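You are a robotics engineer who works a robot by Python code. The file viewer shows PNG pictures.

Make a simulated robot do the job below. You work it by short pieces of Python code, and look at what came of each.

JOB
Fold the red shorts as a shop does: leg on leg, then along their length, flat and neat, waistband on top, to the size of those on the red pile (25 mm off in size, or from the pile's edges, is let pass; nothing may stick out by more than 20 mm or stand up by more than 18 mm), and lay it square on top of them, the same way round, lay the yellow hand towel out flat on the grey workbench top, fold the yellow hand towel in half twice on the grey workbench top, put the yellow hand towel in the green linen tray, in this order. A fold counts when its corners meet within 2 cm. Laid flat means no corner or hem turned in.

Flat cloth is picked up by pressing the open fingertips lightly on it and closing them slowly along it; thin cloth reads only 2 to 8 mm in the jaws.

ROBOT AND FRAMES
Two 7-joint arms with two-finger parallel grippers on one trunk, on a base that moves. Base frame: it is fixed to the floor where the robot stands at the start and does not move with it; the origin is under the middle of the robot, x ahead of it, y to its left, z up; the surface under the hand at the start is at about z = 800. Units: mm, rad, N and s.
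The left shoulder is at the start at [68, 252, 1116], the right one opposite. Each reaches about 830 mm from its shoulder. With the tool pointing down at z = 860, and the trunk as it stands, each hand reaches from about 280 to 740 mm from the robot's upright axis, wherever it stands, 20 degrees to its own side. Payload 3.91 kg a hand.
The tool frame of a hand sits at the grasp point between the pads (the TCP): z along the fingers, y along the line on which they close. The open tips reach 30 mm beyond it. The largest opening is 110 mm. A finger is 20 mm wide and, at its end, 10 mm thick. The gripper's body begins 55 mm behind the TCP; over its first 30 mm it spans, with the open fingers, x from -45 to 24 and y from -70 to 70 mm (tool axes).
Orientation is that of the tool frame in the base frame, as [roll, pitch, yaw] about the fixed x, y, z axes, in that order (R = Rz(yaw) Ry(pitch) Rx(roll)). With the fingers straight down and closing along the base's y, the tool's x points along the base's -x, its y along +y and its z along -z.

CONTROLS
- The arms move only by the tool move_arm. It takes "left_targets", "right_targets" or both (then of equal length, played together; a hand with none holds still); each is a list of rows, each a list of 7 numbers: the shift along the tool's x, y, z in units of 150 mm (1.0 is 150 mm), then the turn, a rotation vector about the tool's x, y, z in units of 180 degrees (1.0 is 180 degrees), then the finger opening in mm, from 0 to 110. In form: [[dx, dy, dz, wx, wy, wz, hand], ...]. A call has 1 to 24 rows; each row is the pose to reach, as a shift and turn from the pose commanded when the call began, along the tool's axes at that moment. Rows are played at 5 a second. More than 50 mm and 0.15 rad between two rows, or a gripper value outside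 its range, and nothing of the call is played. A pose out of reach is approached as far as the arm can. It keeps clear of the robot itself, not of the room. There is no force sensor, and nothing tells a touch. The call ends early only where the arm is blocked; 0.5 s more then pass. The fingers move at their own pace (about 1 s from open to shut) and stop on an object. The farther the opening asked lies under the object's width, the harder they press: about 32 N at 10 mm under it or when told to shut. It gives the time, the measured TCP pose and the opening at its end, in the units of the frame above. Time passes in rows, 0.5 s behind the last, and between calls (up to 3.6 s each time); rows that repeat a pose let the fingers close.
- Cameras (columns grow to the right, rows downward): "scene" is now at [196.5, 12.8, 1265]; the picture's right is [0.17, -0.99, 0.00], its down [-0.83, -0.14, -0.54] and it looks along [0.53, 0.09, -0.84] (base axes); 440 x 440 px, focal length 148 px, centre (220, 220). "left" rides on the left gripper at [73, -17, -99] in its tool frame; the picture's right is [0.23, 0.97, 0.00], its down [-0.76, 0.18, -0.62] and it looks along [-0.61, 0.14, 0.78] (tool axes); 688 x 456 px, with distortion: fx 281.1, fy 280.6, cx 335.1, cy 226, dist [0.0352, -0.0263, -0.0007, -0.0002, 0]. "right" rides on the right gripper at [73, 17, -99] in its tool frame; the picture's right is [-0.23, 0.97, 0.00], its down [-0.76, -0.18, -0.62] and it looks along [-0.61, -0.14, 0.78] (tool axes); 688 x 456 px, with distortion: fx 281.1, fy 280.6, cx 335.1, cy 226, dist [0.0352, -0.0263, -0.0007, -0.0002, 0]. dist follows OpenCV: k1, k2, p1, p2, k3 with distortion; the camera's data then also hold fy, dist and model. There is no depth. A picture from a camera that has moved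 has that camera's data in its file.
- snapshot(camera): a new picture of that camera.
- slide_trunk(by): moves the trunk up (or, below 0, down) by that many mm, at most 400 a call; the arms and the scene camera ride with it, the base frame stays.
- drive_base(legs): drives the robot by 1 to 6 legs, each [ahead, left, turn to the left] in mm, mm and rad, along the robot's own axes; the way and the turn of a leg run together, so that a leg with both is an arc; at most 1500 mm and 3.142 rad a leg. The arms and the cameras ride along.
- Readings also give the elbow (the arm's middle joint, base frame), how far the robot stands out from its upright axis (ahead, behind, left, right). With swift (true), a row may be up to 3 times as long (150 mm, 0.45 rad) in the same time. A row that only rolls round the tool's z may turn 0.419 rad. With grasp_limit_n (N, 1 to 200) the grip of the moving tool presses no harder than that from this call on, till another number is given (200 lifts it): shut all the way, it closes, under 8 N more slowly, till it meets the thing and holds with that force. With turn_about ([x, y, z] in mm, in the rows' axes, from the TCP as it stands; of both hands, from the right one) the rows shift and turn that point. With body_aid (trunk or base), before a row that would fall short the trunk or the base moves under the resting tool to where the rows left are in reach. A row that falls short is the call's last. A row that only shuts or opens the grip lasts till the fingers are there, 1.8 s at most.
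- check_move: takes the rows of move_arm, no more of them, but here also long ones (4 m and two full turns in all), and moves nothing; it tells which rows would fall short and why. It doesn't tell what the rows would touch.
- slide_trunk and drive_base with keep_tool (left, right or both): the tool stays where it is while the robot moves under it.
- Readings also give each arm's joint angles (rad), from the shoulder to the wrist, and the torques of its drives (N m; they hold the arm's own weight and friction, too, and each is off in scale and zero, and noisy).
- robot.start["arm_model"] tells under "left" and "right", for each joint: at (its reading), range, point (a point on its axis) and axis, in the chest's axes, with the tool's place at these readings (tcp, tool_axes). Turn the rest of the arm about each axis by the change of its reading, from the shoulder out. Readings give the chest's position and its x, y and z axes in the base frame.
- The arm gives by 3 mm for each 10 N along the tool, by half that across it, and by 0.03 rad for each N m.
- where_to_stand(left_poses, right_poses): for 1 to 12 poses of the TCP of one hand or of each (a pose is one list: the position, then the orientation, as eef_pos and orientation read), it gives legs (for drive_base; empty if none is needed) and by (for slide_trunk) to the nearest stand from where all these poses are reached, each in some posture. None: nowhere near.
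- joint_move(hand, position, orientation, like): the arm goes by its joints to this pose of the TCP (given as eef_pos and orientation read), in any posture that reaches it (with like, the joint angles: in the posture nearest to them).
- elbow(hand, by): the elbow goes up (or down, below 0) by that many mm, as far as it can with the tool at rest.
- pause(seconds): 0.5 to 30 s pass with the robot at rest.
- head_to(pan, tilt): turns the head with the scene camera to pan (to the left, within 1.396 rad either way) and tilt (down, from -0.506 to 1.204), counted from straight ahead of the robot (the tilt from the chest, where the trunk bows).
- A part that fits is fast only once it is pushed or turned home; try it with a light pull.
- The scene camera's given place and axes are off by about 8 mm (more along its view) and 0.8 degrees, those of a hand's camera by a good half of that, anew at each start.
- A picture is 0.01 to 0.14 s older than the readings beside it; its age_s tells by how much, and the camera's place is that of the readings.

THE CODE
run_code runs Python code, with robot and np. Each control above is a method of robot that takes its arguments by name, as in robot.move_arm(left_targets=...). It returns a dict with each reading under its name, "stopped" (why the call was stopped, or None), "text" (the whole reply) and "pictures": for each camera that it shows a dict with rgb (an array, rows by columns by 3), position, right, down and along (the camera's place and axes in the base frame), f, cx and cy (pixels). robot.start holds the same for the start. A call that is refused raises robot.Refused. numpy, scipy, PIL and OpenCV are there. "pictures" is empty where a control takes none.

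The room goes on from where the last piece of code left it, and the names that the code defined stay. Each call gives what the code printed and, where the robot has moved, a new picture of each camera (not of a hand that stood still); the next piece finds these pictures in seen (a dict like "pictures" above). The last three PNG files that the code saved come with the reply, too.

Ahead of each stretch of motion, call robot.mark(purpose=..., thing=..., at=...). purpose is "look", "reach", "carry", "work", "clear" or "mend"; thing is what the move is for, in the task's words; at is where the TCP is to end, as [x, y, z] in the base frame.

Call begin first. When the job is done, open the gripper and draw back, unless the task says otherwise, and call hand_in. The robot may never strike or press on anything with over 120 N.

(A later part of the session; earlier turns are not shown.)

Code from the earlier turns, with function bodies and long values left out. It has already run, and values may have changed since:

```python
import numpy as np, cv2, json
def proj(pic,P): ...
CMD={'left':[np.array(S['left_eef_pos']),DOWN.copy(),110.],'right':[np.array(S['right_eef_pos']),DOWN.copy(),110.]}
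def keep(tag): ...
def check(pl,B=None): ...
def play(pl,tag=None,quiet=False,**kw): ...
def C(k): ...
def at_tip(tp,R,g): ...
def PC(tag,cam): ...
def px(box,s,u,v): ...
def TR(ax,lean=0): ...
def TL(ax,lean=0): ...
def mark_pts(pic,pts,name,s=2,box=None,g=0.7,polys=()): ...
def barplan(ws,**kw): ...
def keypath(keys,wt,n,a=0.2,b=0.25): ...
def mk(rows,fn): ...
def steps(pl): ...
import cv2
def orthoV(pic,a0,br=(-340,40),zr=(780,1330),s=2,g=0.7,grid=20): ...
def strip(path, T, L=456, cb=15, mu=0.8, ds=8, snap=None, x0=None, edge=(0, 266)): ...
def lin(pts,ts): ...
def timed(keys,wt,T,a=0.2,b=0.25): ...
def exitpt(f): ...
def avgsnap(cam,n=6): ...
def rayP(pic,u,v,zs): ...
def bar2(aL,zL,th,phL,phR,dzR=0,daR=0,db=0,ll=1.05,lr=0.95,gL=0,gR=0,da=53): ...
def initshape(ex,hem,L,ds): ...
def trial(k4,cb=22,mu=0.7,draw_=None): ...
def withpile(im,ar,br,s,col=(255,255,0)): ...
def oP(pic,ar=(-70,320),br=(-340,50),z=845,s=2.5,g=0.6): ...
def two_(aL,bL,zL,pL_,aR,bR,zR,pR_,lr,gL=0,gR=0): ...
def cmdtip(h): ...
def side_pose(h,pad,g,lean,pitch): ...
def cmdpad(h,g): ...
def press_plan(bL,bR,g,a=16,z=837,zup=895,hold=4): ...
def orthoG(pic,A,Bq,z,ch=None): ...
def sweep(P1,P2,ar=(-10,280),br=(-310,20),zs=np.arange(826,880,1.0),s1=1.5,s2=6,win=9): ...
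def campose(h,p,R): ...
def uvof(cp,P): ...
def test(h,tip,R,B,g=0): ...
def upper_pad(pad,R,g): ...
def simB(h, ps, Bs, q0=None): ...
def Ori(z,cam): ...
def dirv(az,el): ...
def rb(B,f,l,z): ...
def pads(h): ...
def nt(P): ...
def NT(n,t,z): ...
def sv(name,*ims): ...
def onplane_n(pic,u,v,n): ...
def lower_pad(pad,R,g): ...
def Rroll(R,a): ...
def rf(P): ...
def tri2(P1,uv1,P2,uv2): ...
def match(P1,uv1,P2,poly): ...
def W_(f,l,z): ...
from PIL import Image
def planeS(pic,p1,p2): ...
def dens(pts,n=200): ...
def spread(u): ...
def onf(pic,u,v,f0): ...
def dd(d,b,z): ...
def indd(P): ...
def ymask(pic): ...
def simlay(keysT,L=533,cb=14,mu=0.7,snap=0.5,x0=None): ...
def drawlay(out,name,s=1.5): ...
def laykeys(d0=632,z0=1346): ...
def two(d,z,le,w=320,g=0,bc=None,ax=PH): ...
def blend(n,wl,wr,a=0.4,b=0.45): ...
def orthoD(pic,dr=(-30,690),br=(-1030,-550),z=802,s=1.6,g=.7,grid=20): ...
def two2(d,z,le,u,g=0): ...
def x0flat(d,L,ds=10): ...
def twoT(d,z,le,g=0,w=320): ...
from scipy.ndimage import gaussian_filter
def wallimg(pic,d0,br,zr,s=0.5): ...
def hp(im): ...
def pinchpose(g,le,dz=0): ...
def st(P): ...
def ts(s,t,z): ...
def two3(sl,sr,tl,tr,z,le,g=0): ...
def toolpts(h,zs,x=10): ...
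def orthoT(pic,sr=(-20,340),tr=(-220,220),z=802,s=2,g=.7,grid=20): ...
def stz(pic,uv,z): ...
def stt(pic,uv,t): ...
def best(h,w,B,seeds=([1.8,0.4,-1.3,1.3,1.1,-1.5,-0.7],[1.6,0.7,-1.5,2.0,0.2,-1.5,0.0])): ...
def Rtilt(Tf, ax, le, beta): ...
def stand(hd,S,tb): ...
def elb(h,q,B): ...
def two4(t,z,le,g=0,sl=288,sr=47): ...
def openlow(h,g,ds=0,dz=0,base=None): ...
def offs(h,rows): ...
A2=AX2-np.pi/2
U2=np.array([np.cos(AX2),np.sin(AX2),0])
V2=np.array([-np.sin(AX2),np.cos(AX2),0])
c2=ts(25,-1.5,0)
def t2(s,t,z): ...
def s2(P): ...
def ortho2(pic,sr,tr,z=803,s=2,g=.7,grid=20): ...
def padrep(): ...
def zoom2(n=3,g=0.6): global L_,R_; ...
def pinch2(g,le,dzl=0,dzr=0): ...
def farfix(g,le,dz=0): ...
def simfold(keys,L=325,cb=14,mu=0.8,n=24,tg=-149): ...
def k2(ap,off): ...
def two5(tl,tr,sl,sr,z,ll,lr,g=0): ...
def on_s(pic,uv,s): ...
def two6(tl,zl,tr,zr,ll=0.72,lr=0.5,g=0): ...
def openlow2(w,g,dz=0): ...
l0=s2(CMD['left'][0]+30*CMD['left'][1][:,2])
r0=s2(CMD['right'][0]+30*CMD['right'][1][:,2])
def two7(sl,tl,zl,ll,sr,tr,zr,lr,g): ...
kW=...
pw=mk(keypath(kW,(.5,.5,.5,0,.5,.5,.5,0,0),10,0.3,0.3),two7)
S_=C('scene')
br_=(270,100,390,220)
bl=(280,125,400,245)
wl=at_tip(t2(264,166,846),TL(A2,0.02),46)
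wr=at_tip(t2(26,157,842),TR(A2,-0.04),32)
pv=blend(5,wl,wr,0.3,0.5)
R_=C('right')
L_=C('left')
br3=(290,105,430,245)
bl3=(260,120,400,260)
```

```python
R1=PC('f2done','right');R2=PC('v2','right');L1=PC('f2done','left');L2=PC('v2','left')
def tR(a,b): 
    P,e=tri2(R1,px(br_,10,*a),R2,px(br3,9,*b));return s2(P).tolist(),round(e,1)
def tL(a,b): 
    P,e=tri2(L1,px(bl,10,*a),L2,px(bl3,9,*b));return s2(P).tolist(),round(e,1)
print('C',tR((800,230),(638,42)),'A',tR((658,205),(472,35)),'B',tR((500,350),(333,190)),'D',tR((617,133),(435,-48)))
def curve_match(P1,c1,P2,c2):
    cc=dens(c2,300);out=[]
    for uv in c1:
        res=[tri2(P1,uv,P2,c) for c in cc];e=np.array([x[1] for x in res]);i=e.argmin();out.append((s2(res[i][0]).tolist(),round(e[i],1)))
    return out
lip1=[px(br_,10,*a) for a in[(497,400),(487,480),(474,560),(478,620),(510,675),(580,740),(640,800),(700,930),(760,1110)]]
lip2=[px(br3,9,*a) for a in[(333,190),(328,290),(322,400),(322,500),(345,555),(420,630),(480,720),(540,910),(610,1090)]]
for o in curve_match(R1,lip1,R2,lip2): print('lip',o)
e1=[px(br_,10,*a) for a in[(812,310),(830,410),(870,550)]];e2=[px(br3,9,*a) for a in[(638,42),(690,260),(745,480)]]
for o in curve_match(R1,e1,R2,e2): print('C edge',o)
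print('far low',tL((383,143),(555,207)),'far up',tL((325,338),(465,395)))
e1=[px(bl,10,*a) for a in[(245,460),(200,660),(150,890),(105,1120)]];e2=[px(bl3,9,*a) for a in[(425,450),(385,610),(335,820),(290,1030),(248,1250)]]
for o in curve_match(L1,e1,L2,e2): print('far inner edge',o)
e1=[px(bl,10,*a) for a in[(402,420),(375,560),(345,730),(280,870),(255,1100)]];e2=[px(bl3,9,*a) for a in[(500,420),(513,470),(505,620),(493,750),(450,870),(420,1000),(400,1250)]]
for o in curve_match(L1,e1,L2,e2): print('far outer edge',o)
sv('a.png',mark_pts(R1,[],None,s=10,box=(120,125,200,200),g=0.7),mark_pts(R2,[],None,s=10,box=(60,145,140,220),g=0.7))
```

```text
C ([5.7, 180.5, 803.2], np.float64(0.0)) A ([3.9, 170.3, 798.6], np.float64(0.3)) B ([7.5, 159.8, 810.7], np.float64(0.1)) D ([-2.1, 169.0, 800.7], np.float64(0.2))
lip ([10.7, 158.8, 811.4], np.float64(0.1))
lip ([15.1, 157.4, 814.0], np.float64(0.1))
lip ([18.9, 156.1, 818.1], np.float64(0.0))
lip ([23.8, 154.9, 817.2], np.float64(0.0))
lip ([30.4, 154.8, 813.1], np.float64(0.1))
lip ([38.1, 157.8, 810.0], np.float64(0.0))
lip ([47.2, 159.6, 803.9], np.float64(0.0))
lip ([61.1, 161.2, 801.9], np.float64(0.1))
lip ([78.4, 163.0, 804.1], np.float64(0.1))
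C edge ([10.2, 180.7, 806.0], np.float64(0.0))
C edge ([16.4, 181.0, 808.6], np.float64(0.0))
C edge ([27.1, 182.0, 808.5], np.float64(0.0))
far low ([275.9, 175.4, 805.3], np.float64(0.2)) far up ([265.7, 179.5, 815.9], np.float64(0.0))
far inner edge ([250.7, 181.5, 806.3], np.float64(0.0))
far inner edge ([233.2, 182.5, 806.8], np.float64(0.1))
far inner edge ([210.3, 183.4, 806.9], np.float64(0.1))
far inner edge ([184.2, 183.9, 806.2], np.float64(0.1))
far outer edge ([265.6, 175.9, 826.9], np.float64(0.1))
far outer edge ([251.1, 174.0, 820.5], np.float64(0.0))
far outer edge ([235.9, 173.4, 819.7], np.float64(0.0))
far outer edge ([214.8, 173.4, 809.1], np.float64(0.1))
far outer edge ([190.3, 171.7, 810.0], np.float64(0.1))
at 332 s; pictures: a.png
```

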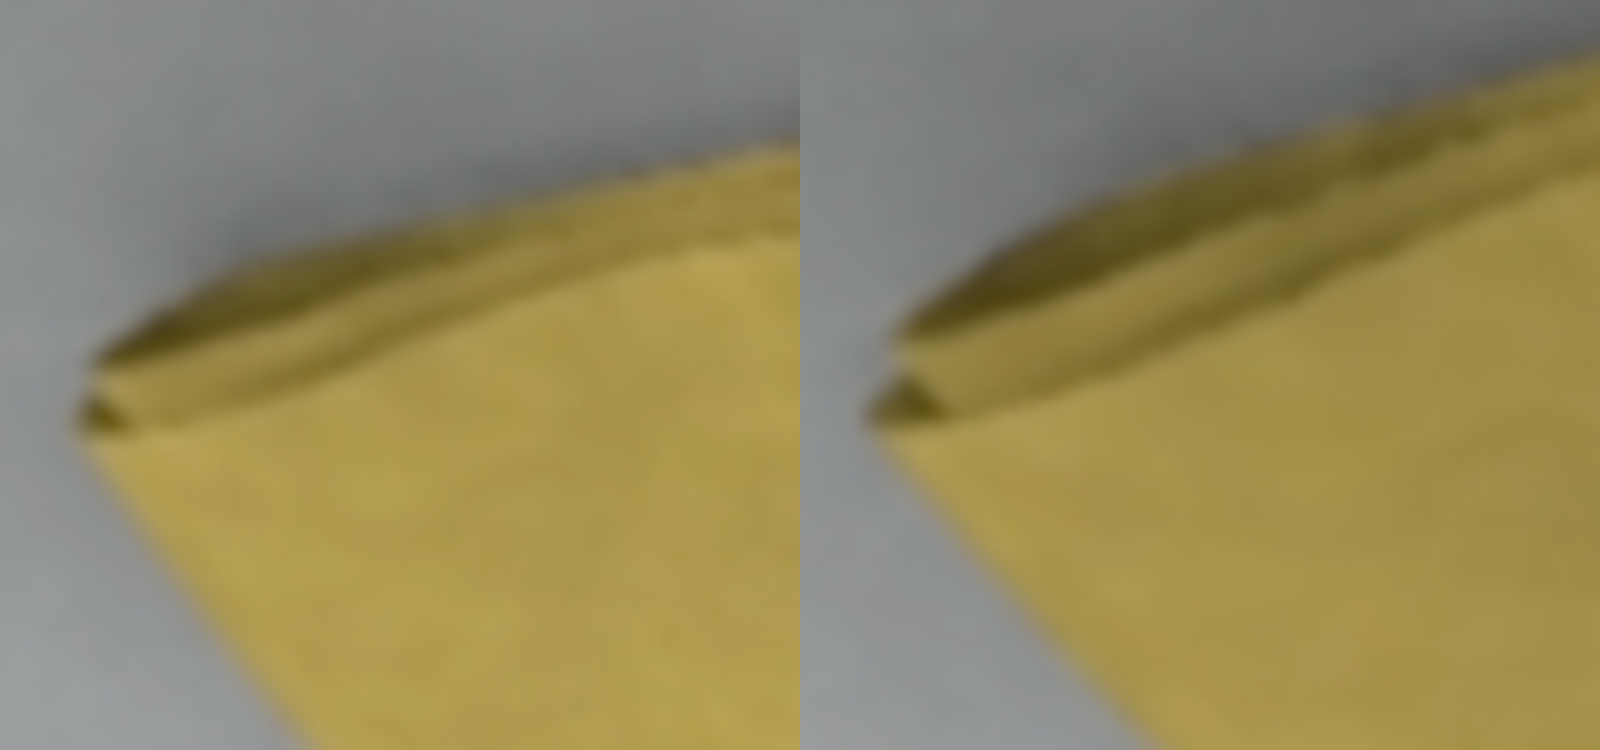

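```python
from scipy.ndimage import uniform_filter
def samp(pic,Ss,Ts,z):
    A,Bm=np.meshgrid(Ss,Ts,indexing='ij');P=c2+A[...,None]*U2+Bm[...,None]*V2+[0,0,z];uv=proj(pic,P).astype(np.float32)
    x=np.log(pic['rgb'].astype(np.float32)[...,:2].mean(2)+5);return cv2.remap(x,uv[...,0],uv[...,1],cv2.INTER_CUBIC)
def hmap(P1,P2,Ss,Ts,zs,win=17):
    sc=[]
    for z in zs:
        a,b=samp(P1,Ss,Ts,z),samp(P2,Ss,Ts,z)
        a=gaussian_filter(a,0.8)-gaussian_filter(a,4);b=gaussian_filter(b,0.8)-gaussian_filter(b,4)
        n=lambda x:x/np.sqrt(gaussian_filter(x*x,4)+1e-6);a=n(a);b=n(b)
        sc.append(gaussian_filter(a*b,win/3))
    sc=np.array(sc);return np.array(zs)[sc.argmax(0)],sc.max(0)
Ss=np.arange(80,-10,-0.5);Ts=np.arange(190,100,-0.5)
H,Q=hmap(R1,R2,Ss,Ts,np.arange(792,826,0.5))
print('t:   ',' '.join('%4d'%t for t in Ts[::10]))
for i in range(0,len(Ss),10): print('s%4d'%Ss[i],' '.join(('%4d'%round(H[i,j]-800+6) if Q[i,j]>0.4 else '   .') for j in range(0,len(Ts),10)))
```

```text
t:     190  185  180  175  170  165  160  155  150  145  140  135  130  125  120  115  110  105
s  80   14    .    .    .   25   24    .    6    2    4    4    3    9    6    4    .   30    6
s  75    .    .    .    .   28   26    .   10    8    9    5    .    8    .    .    .   12    .
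s  70    .    .    .    .   30   29    6    6   12   12    9   12    .    .    .    .    .    .
s  65    .    .    .    .   32   31    8    8    6    4    6    8    .    .    .    .    .    .
s  60    .    .    .    .   32   32   10   10   10    8   12    .    8    .    .    .    .    .
s  55    .    .    .    .    .    .   10    .   13    9    4    .    .    .    .    .    .   10
s  50    .    .    .    .    .   10   10    9    .   13   12    .    .    .    .    .    .   13
s  45    .    2    .    .   14   12   12   12    .   19   16    .    .    .    .    .   12    .
s  40    .    .    .    .   16   15   14   14   19   18   17    .    .    .    .    .    .    .
s  35    .    .    .    .    .   16   18   17    .   18    .    .    .    .    .    .    .   -2
s  30   12   14   14    .    .    .   20   20    .    .   12   12    .    .    4    4    6    9
s  25   19   16   15    .   18   14   21   22    .   14   12   16    .   11    8    8    6   12
s  20   22   16   15    .   24   17   19   24    .    .   10    8    8    4   10    8    8   10
s  15   20   14   14   -2   -2    0   20   18    .   10   10    9    8    9   11   11   12   12
s  10   25   11   10    6    4   10    9   10   15   14   12   12   10    8    4    0    4    4
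s   5    .    .   12   12    4   18   14   14   15   12   16   15   14   12   16   13   11   10
s   0    .    .   -2    4    6    4    2    5    4    5    5   16   10    0   22    4   11    6
s  -5    6   -1   -2   -2    8   11   13   14   15   16   15   14   17   16   17   16   16   13
at 332 s; pictures: none, as the robot has not moved
```

```python
def Rr(s,t,z,le,g): return at_tip(t2(s,t,z),TR(A2,le),g)
pr=[Rr(25,156,835,-0.03,31),Rr(23.5,154,826,-0.01,29),Rr(22.5,153,820.5,0,28),Rr(22.5,153,818.5,0,28),Rr(22.5,151.5,818.5,0,22),Rr(22.5,149.5,818.5,0,16)]
robot.mark(purpose='mend',thing='yellow hand towel',at=[float(x) for x in pr[-1][0]])
r=play({'right':pr},quiet=True);padrep()
seen['right']=avgsnap('right',8);R_=C('right');keep('v3')
br4=(260,120,420,260)
mark_pts(R_,[],'a.png',s=8,box=br4,g=0.6)
```

```text
left [[265.0, 142.6, 845.9], [265.0, 187.7, 844.7]] [ 2.2 -0.9  6.1] [-0.   -0.02  0.  ]
right [[21.6, 156.9, 821.2], [21.7, 140.9, 821.2]] [-3.9 -0.5  6.7] [ 0.   -0.    0.01]
at 334 s; pictures: scene, right, a.png
```

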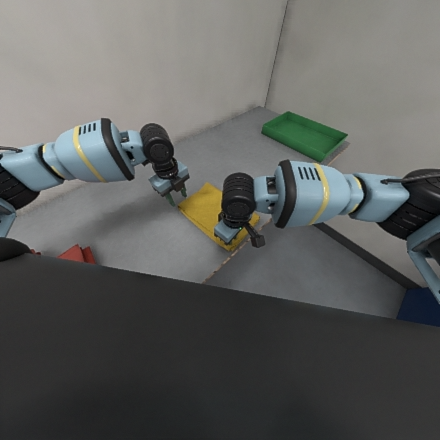

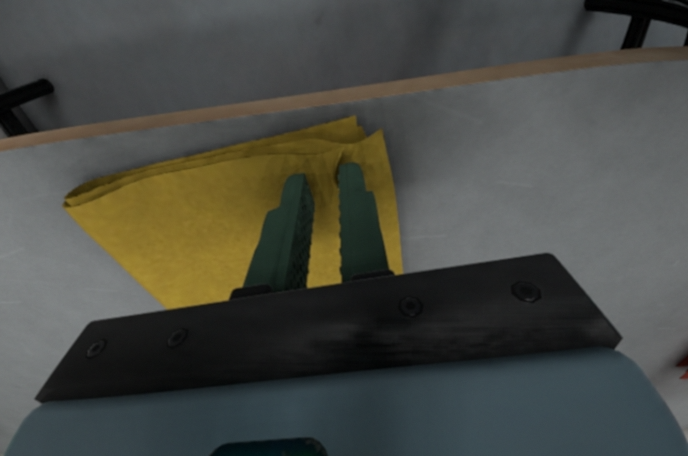

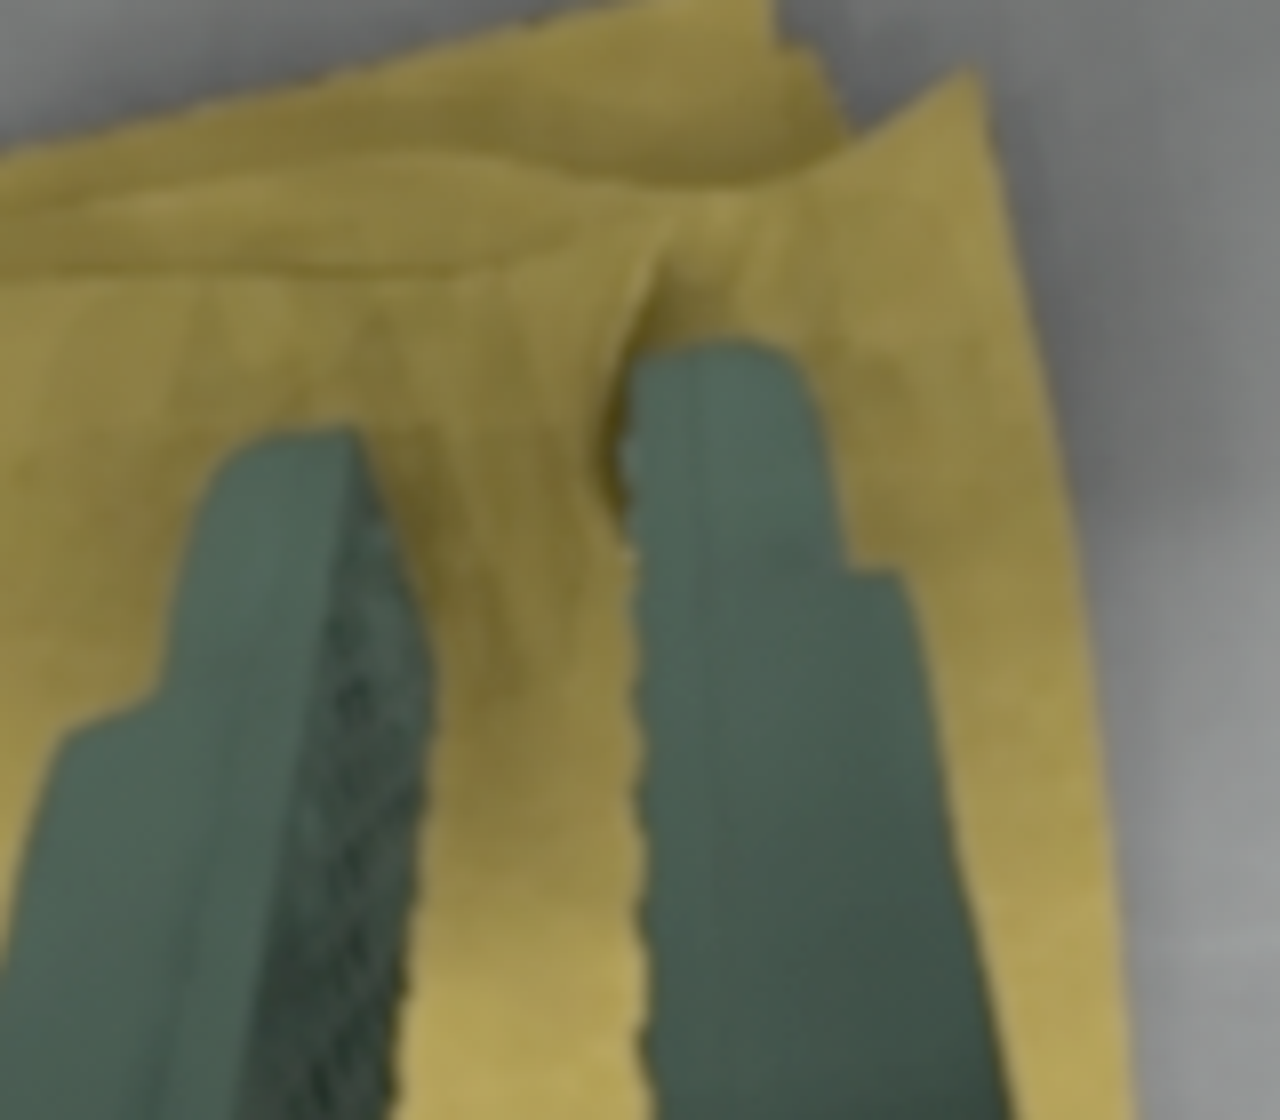

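```python
R3=PC('v3','right')
def t13(a,b,Pa=R1,ba=br_,sa=10): 
    P,e=tri2(Pa,px(ba,sa,*a),R3,px(br4,8,*b));return s2(P).tolist(),round(e,1)
print('C',t13((800,230),(975,65)),'A',t13((658,205),(808,45)),'B',t13((500,350),(672,208)))
print('C',t13((638,42),(975,65),R2,br3,9),'A',t13((472,35),(808,45),R2,br3,9),'B',t13((333,190),(672,208),R2,br3,9))
lip3=[px(br4,8,*a) for a in[(672,208),(635,290),(605,370),(590,450),(600,500),(618,535)]]
for o in curve_match(R3,lip3[1:],R1,[px(br_,10,500,350)]+lip1): print('lip',o)
e3=[px(br4,8,*a) for a in[(1012,230),(1058,420),(1090,620),(1112,820),(1130,1050)]]
e1=[px(br_,10,*a) for a in[(800,230),(812,310),(830,410),(870,550),(935,700),(965,820),(1000,1000),(1035,1200)]]
for o in curve_match(R3,e3,R1,e1): print('C edge',o)
Ss=np.arange(70,0,-0.5);Ts=np.arange(240,195,-0.5)
for Pa in(R1,R2):
    H,Q=hmap(Pa,R3,np.arange(200,0,-0.5),np.arange(280,200,-0.5),np.arange(788,812,0.5),win=60);print('table',np.median(H[Q>0.3]) if (Q>0.3).any() else None,(Q>0.3).mean())
    H,Q=hmap(Pa,R3,np.arange(60,15,-0.5),np.arange(110,60,-0.5),np.arange(795,820,0.5),win=40);print('top ply',np.median(H[Q>0.3]) if (Q>0.3).any() else None,(Q>0.3).mean())
```

```text
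C ([3.9, 181.4, 809.0], np.float64(0.4)) A ([1.8, 171.6, 805.0], np.float64(0.3)) B ([4.9, 161.8, 818.0], np.float64(0.3))
C ([2.0, 180.3, 814.7], np.float64(1.2)) A ([2.6, 170.9, 803.4], np.float64(1.3)) B ([5.5, 160.9, 817.1], np.float64(1.5))
lip ([13.0, 157.8, 810.9], np.float64(0.1))
lip ([20.4, 154.2, 806.2], np.float64(0.0))
lip ([27.0, 151.6, 804.7], np.float64(0.1))
lip ([30.9, 151.4, 804.9], np.float64(0.0))
lip ([34.8, 151.9, 803.8], np.float64(0.0))
C edge ([12.8, 181.9, 814.2], np.float64(0.1))
C edge ([26.4, 183.4, 814.8], np.float64(0.0))
C edge ([47.8, 184.9, 807.2], np.float64(0.1))
C edge ([68.5, 185.1, 805.6], np.float64(0.1))
C edge ([87.7, 184.7, 810.5], np.float64(3.0))
table 800.5 0.44365625
top ply 808.0 0.6751111111111111
table 808.0 0.505609375
top ply 806.5 0.7883333333333333
at 334 s; pictures: none, as the robot has not moved
```

```python
pr=[Rr(22.5,148.3,817.5,0,11),Rr(22.5,147.3,817,0,6),Rr(22.5,147,817,0,0),Rr(22.5,147,817,0,0)]
r=play({'right':pr},quiet=True);padrep();print(r['right_finger_gap'])
seen['right']=avgsnap('right',6);R_=C('right');keep('v4')
mark_pts(R_,[],'a.png',s=8,box=br4,g=0.6)
```

```text
left [[264.2, 142.4, 845.4], [264.3, 187.5, 844.2]] [ 0.8 -2.4  3.3] [-0.   -0.02 -0.  ]
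right [[22.0, 146.5, 818.3], [22.0, 146.5, 818.3]] [-2.6  0.7  3.7] [ 0.   -0.    0.01]
0.0
at 335 s; pictures: scene, right, a.png
```

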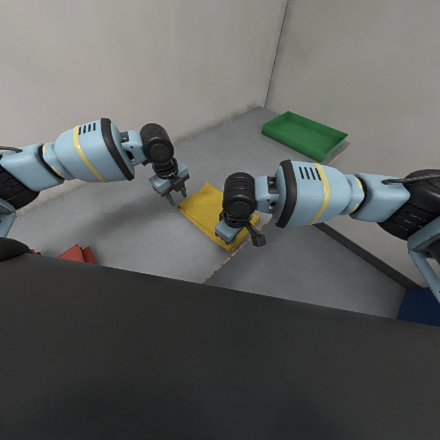

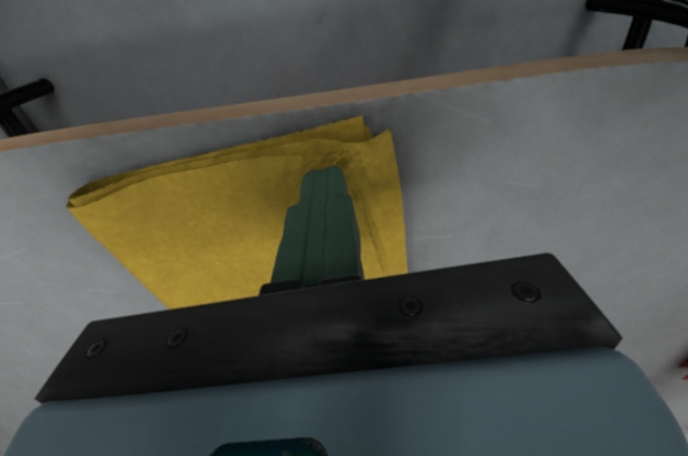

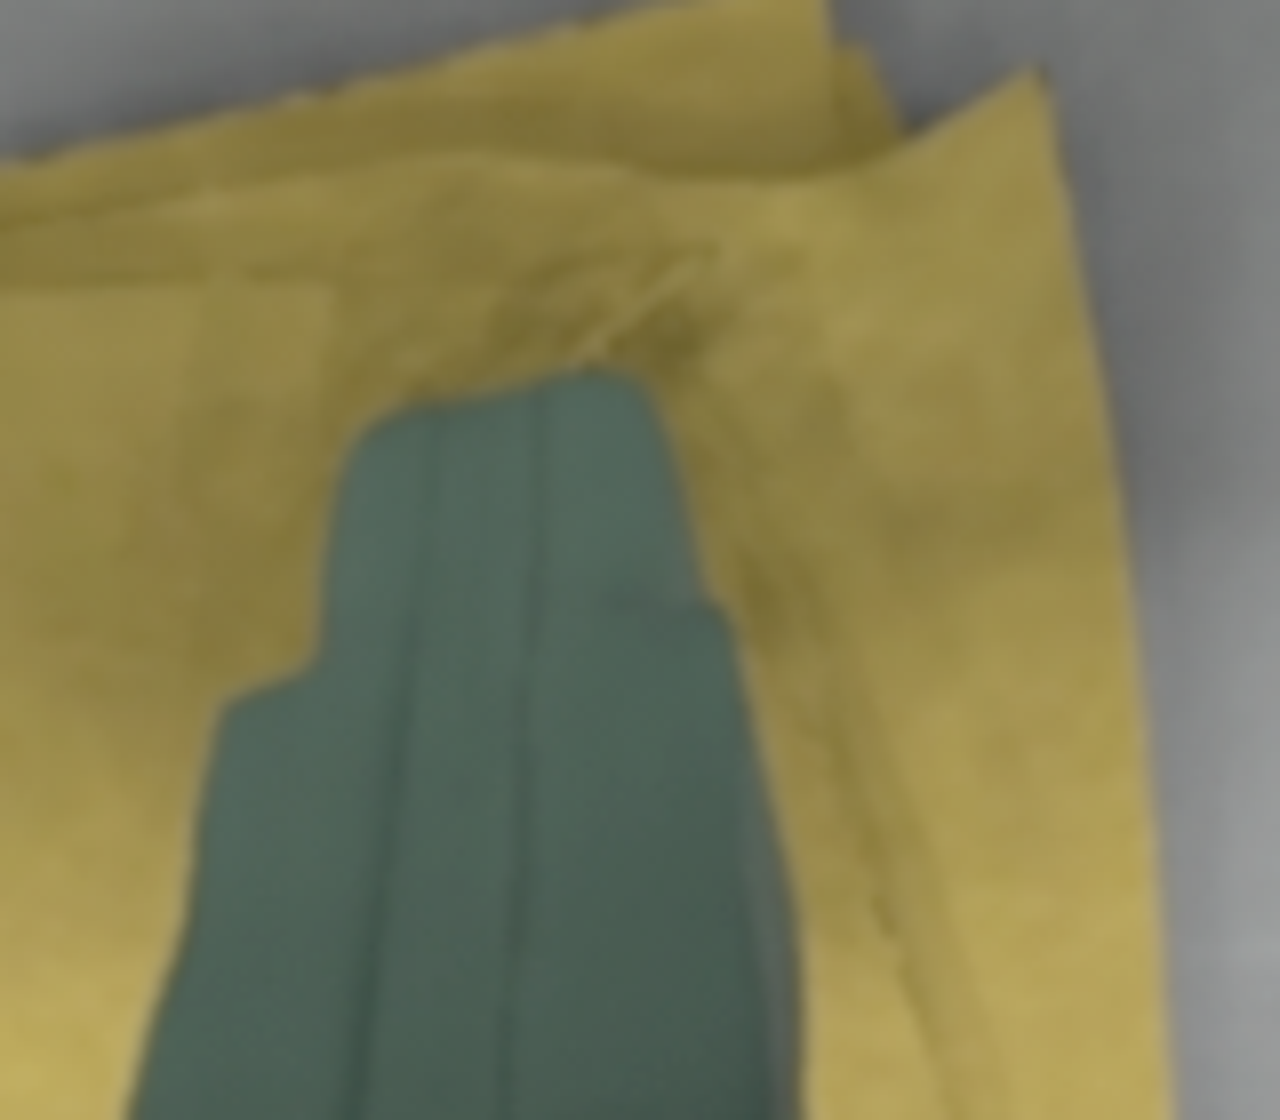

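```python
pr=[Rr(22.5,149,818,0.02,10),Rr(22.5,151,818.5,0.04,20),Rr(22.5,152,818,0.05,28),Rr(22.5,152,814,0.06,29),Rr(22.5,151.5,811,0.06,29),Rr(22.5,150.5,810.3,0.06,27)]
r=play({'right':pr},quiet=True);padrep();print(r['right_finger_gap'])
seen['right']=avgsnap('right',6);R_=C('right');keep('v5')
mark_pts(R_,[],'a.png',s=8,box=br4,g=0.6)
```

```text
left [[264.2, 142.4, 845.4], [264.2, 187.5, 844.2]] [ 1.8 -2.   2.2] [-0.   -0.02  0.  ]
right [[21.5, 138.5, 812.9], [21.3, 165.1, 811.4]] [-2.6 -0.2  4. ] [ 0.01 -0.    0.01]
26.7
at 337 s; pictures: scene, right, a.png
```

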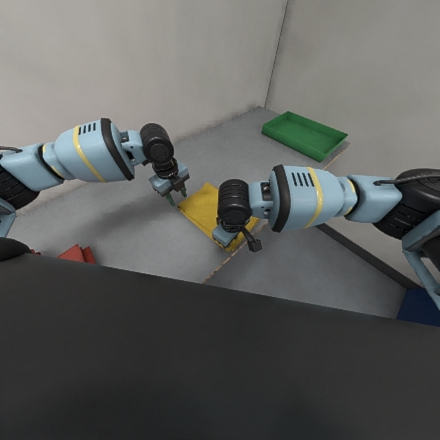

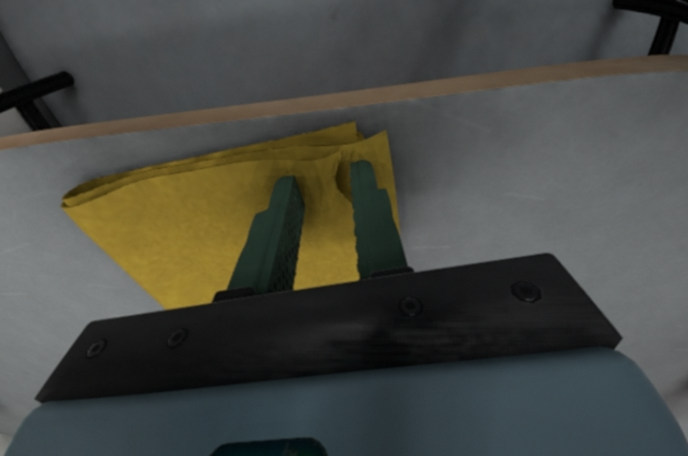

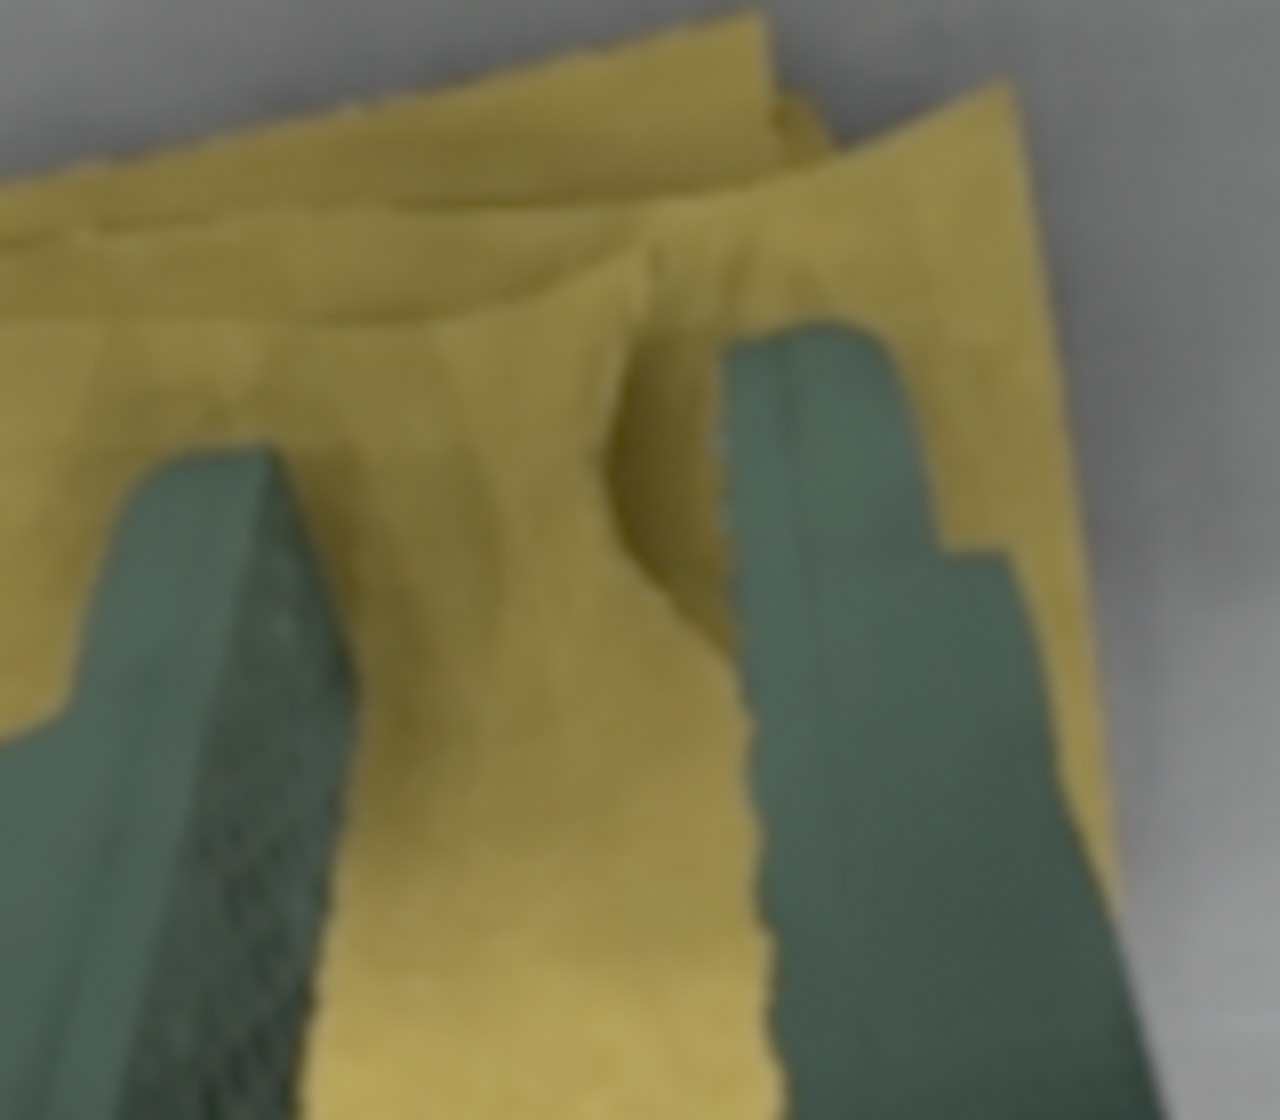

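```python
pr=[Rr(22.5,148.5,810,0.03,22),Rr(22.5,146.5,809.7,0,17),Rr(22.5,145.5,809.5,-0.02,12)]
r=play({'right':pr},quiet=True);padrep();print(r['right_finger_gap'])
seen['right']=avgsnap('right',6);R_=C('right');keep('v6')
mark_pts(R_,[],'a.png',s=8,box=br4,g=0.6)
```

```text
left [[264.2, 142.5, 845.4], [264.2, 187.6, 844.2]] [ 1.5 -0.7  3.5] [-0.   -0.02  0.  ]
right [[22.1, 152.5, 811.1], [22.2, 140.5, 810.9]] [-1.4  0.6  3.4] [ 0.   -0.    0.01]
12.0
at 338 s; pictures: scene, right, a.png
```

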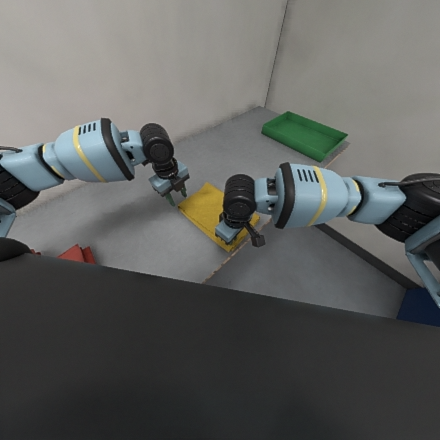

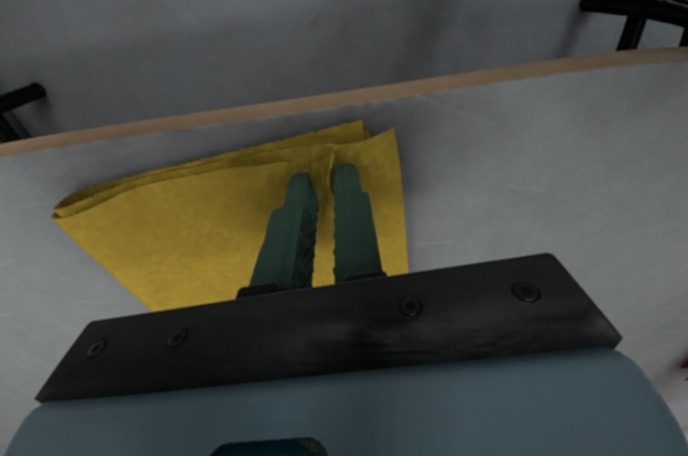

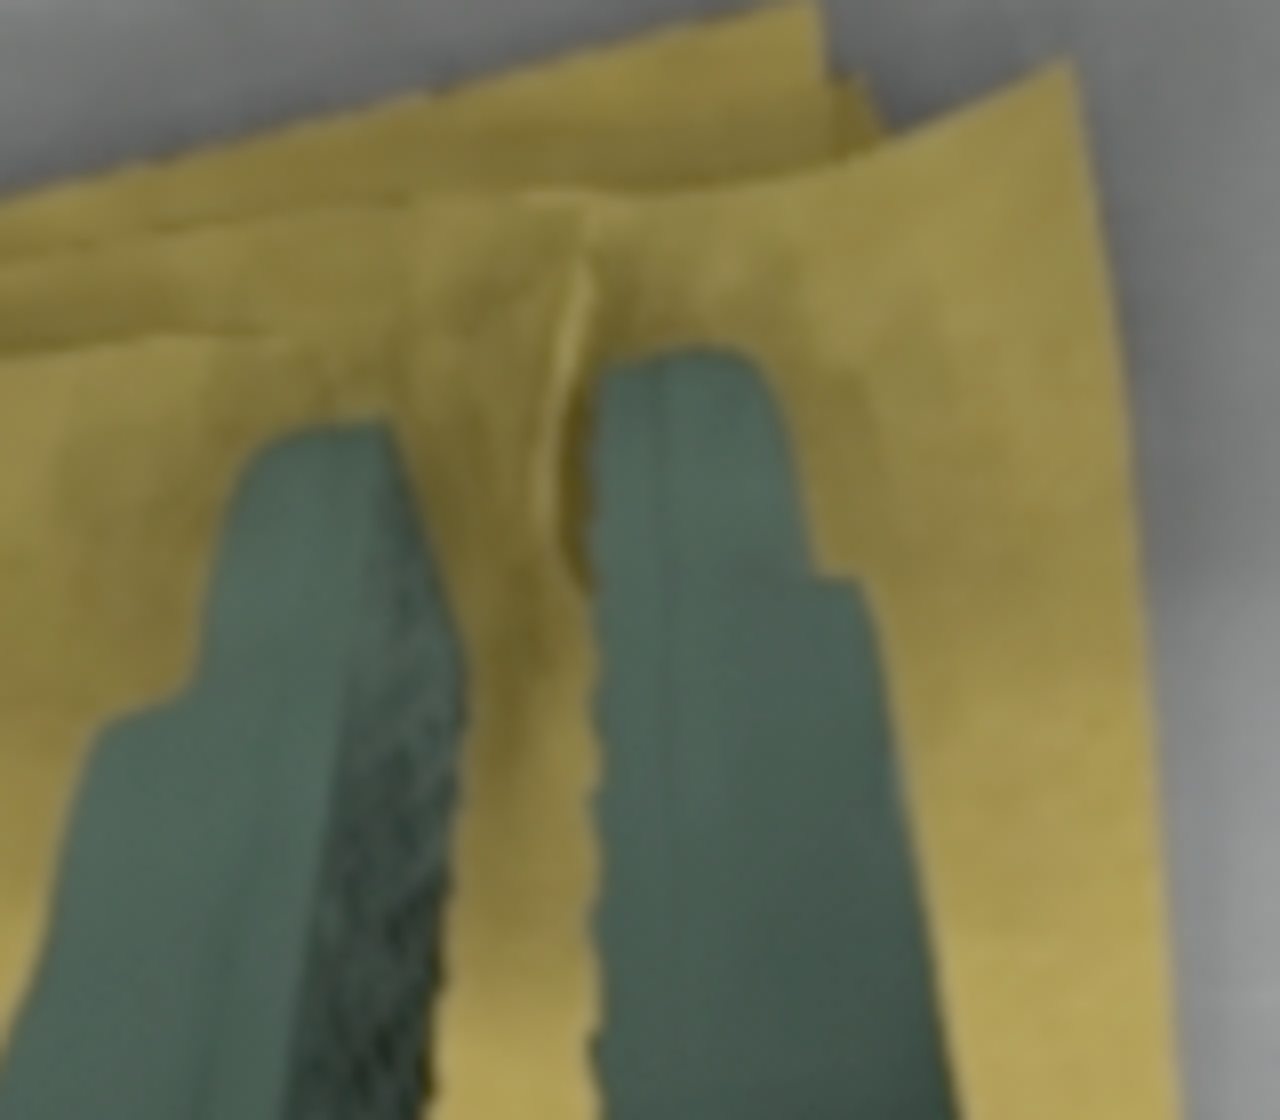

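```python
pr=[Rr(22.5,146,809.3,-0.02,7),Rr(22.5,146.5,809.2,-0.02,0),Rr(22.5,146.5,809.2,-0.02,0)]
r=play({'right':pr},quiet=True);padrep();print(r['right_finger_gap'])
seen['right']=avgsnap('right',6);R_=C('right');keep('v7')
mark_pts(R_,[],'a.png',s=8,box=br4,g=0.6)
Image.fromarray(np.vstack([ortho2(R_,(-20,50),(-30,200),z=808,s=6,grid=10),ortho2(PC('v3','right'),(-20,50),(-30,200),z=808,s=6,grid=10)])).save('b.png')
```

```text
left [[264.2, 142.5, 845.4], [264.3, 187.6, 844.2]] [ 1.6 -1.3  4.3] [-0.   -0.02 -0.  ]
right [[22.6, 147.8, 811.0], [22.7, 145.9, 811.0]] [-2.4 -0.6  4.2] [ 0.   -0.    0.01]
1.9
at 339 s; pictures: scene, right, a.png, b.png
```

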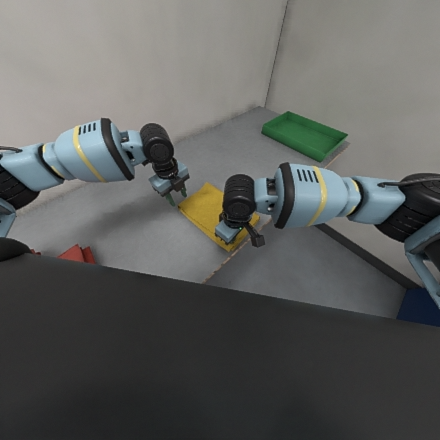

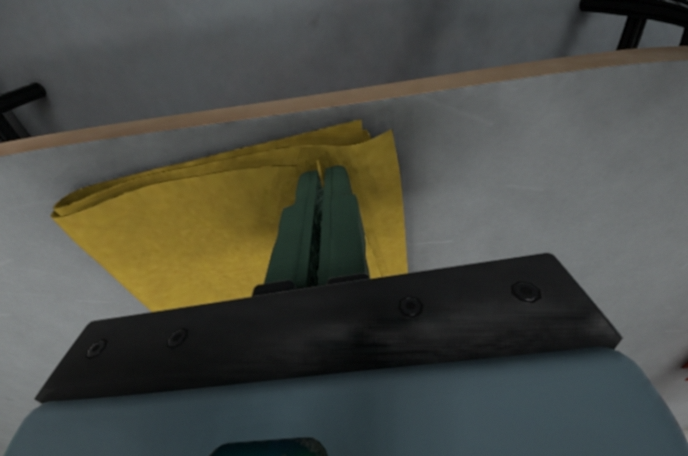

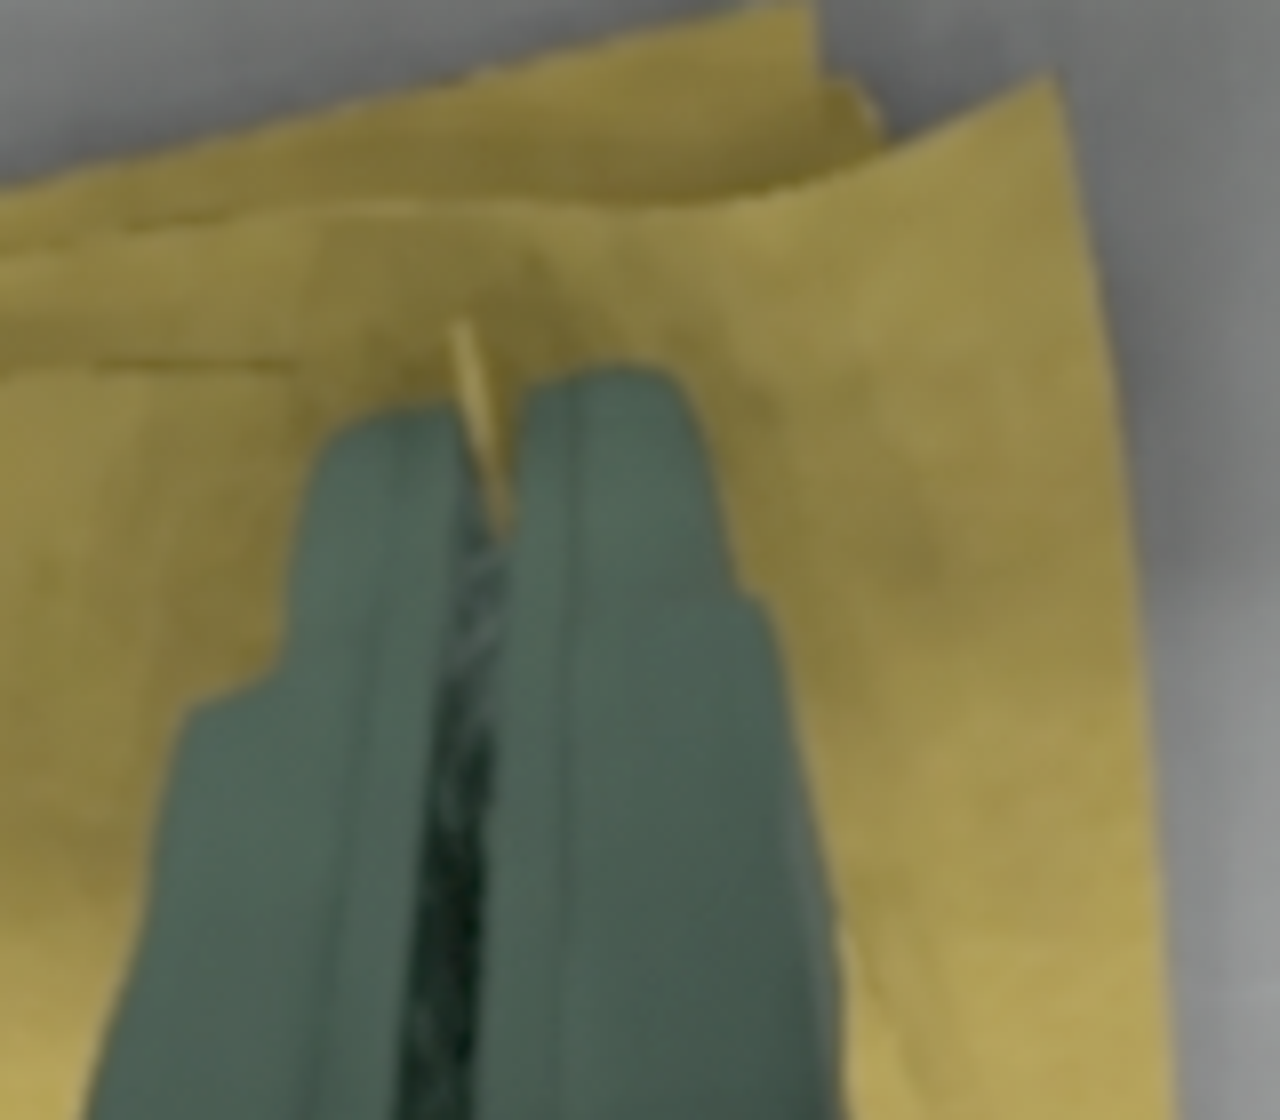

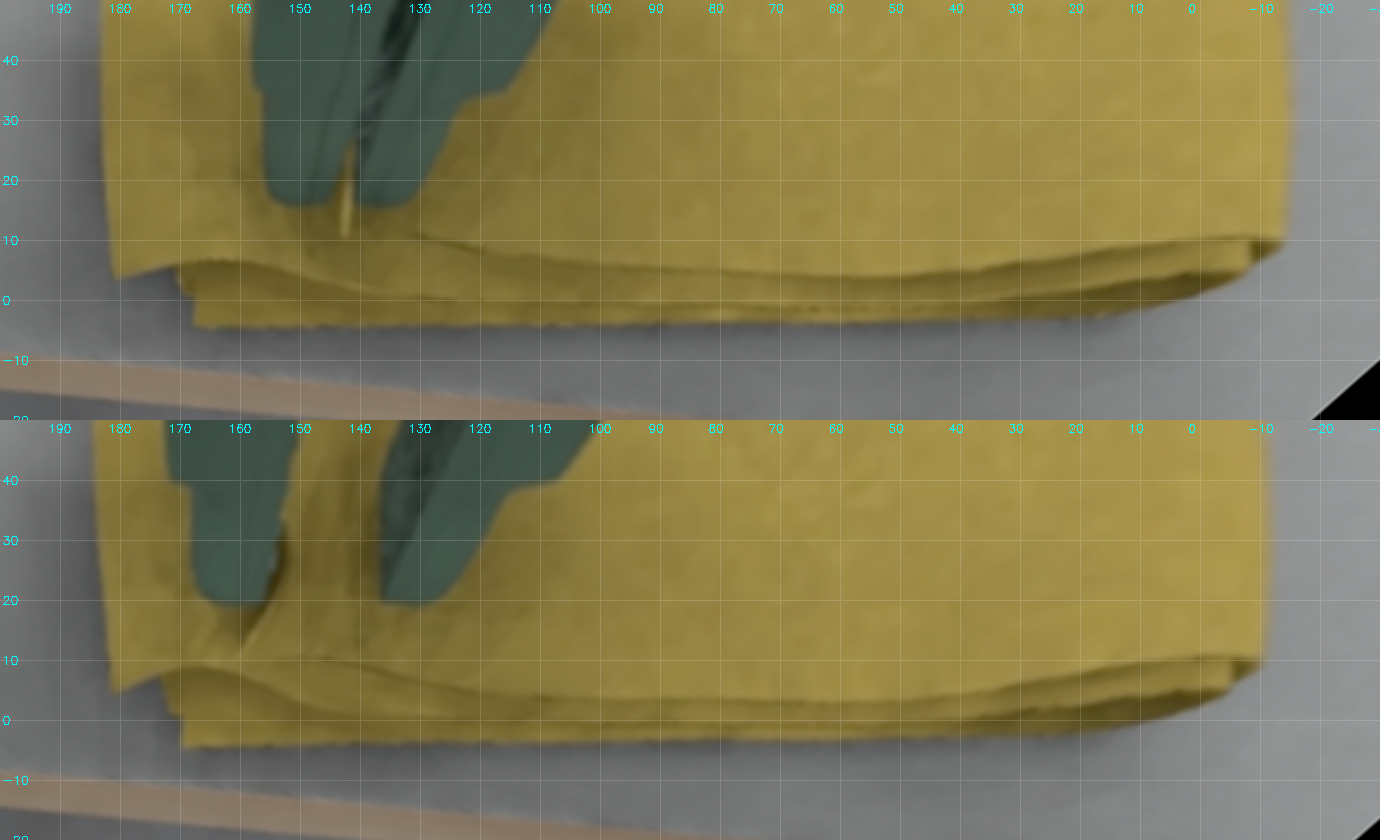

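```python
pr=[Rr(22.3,148.5,813,0.05,0),Rr(22,152.5,819,0.14,0),Rr(21.5,157,823,0.23,0),Rr(21,160.5,824,0.3,0),Rr(21,162,824,0.33,0)]
robot.mark(purpose='mend',thing='yellow hand towel',at=[float(x) for x in pr[-1][0]])
r=play({'right':pr},quiet=True);padrep();print(r['right_finger_gap'])
seen['right']=avgsnap('right',6);R_=C('right');keep('v8')
mark_pts(R_,[],'a.png',s=4.5,box=(90,90,430,260),g=0.6)
Image.fromarray(np.vstack([ortho2(R_,(-20,50),(-30,200),z=808,s=6,grid=10),ortho2(PC('v7','right'),(-20,50),(-30,200),z=808,s=6,grid=10)])).save('b.png')
```

```text
left [[264.1, 142.5, 845.4], [264.2, 187.6, 844.2]] [ 2.2 -1.9  2.5] [-0.   -0.02 -0.  ]
right [[22.0, 163.0, 826.6], [22.0, 164.8, 826.0]] [-3.1  1.2  6.6] [ 0.   -0.01  0.01]
1.9
at 341 s; pictures: scene, right, a.png, b.png
```

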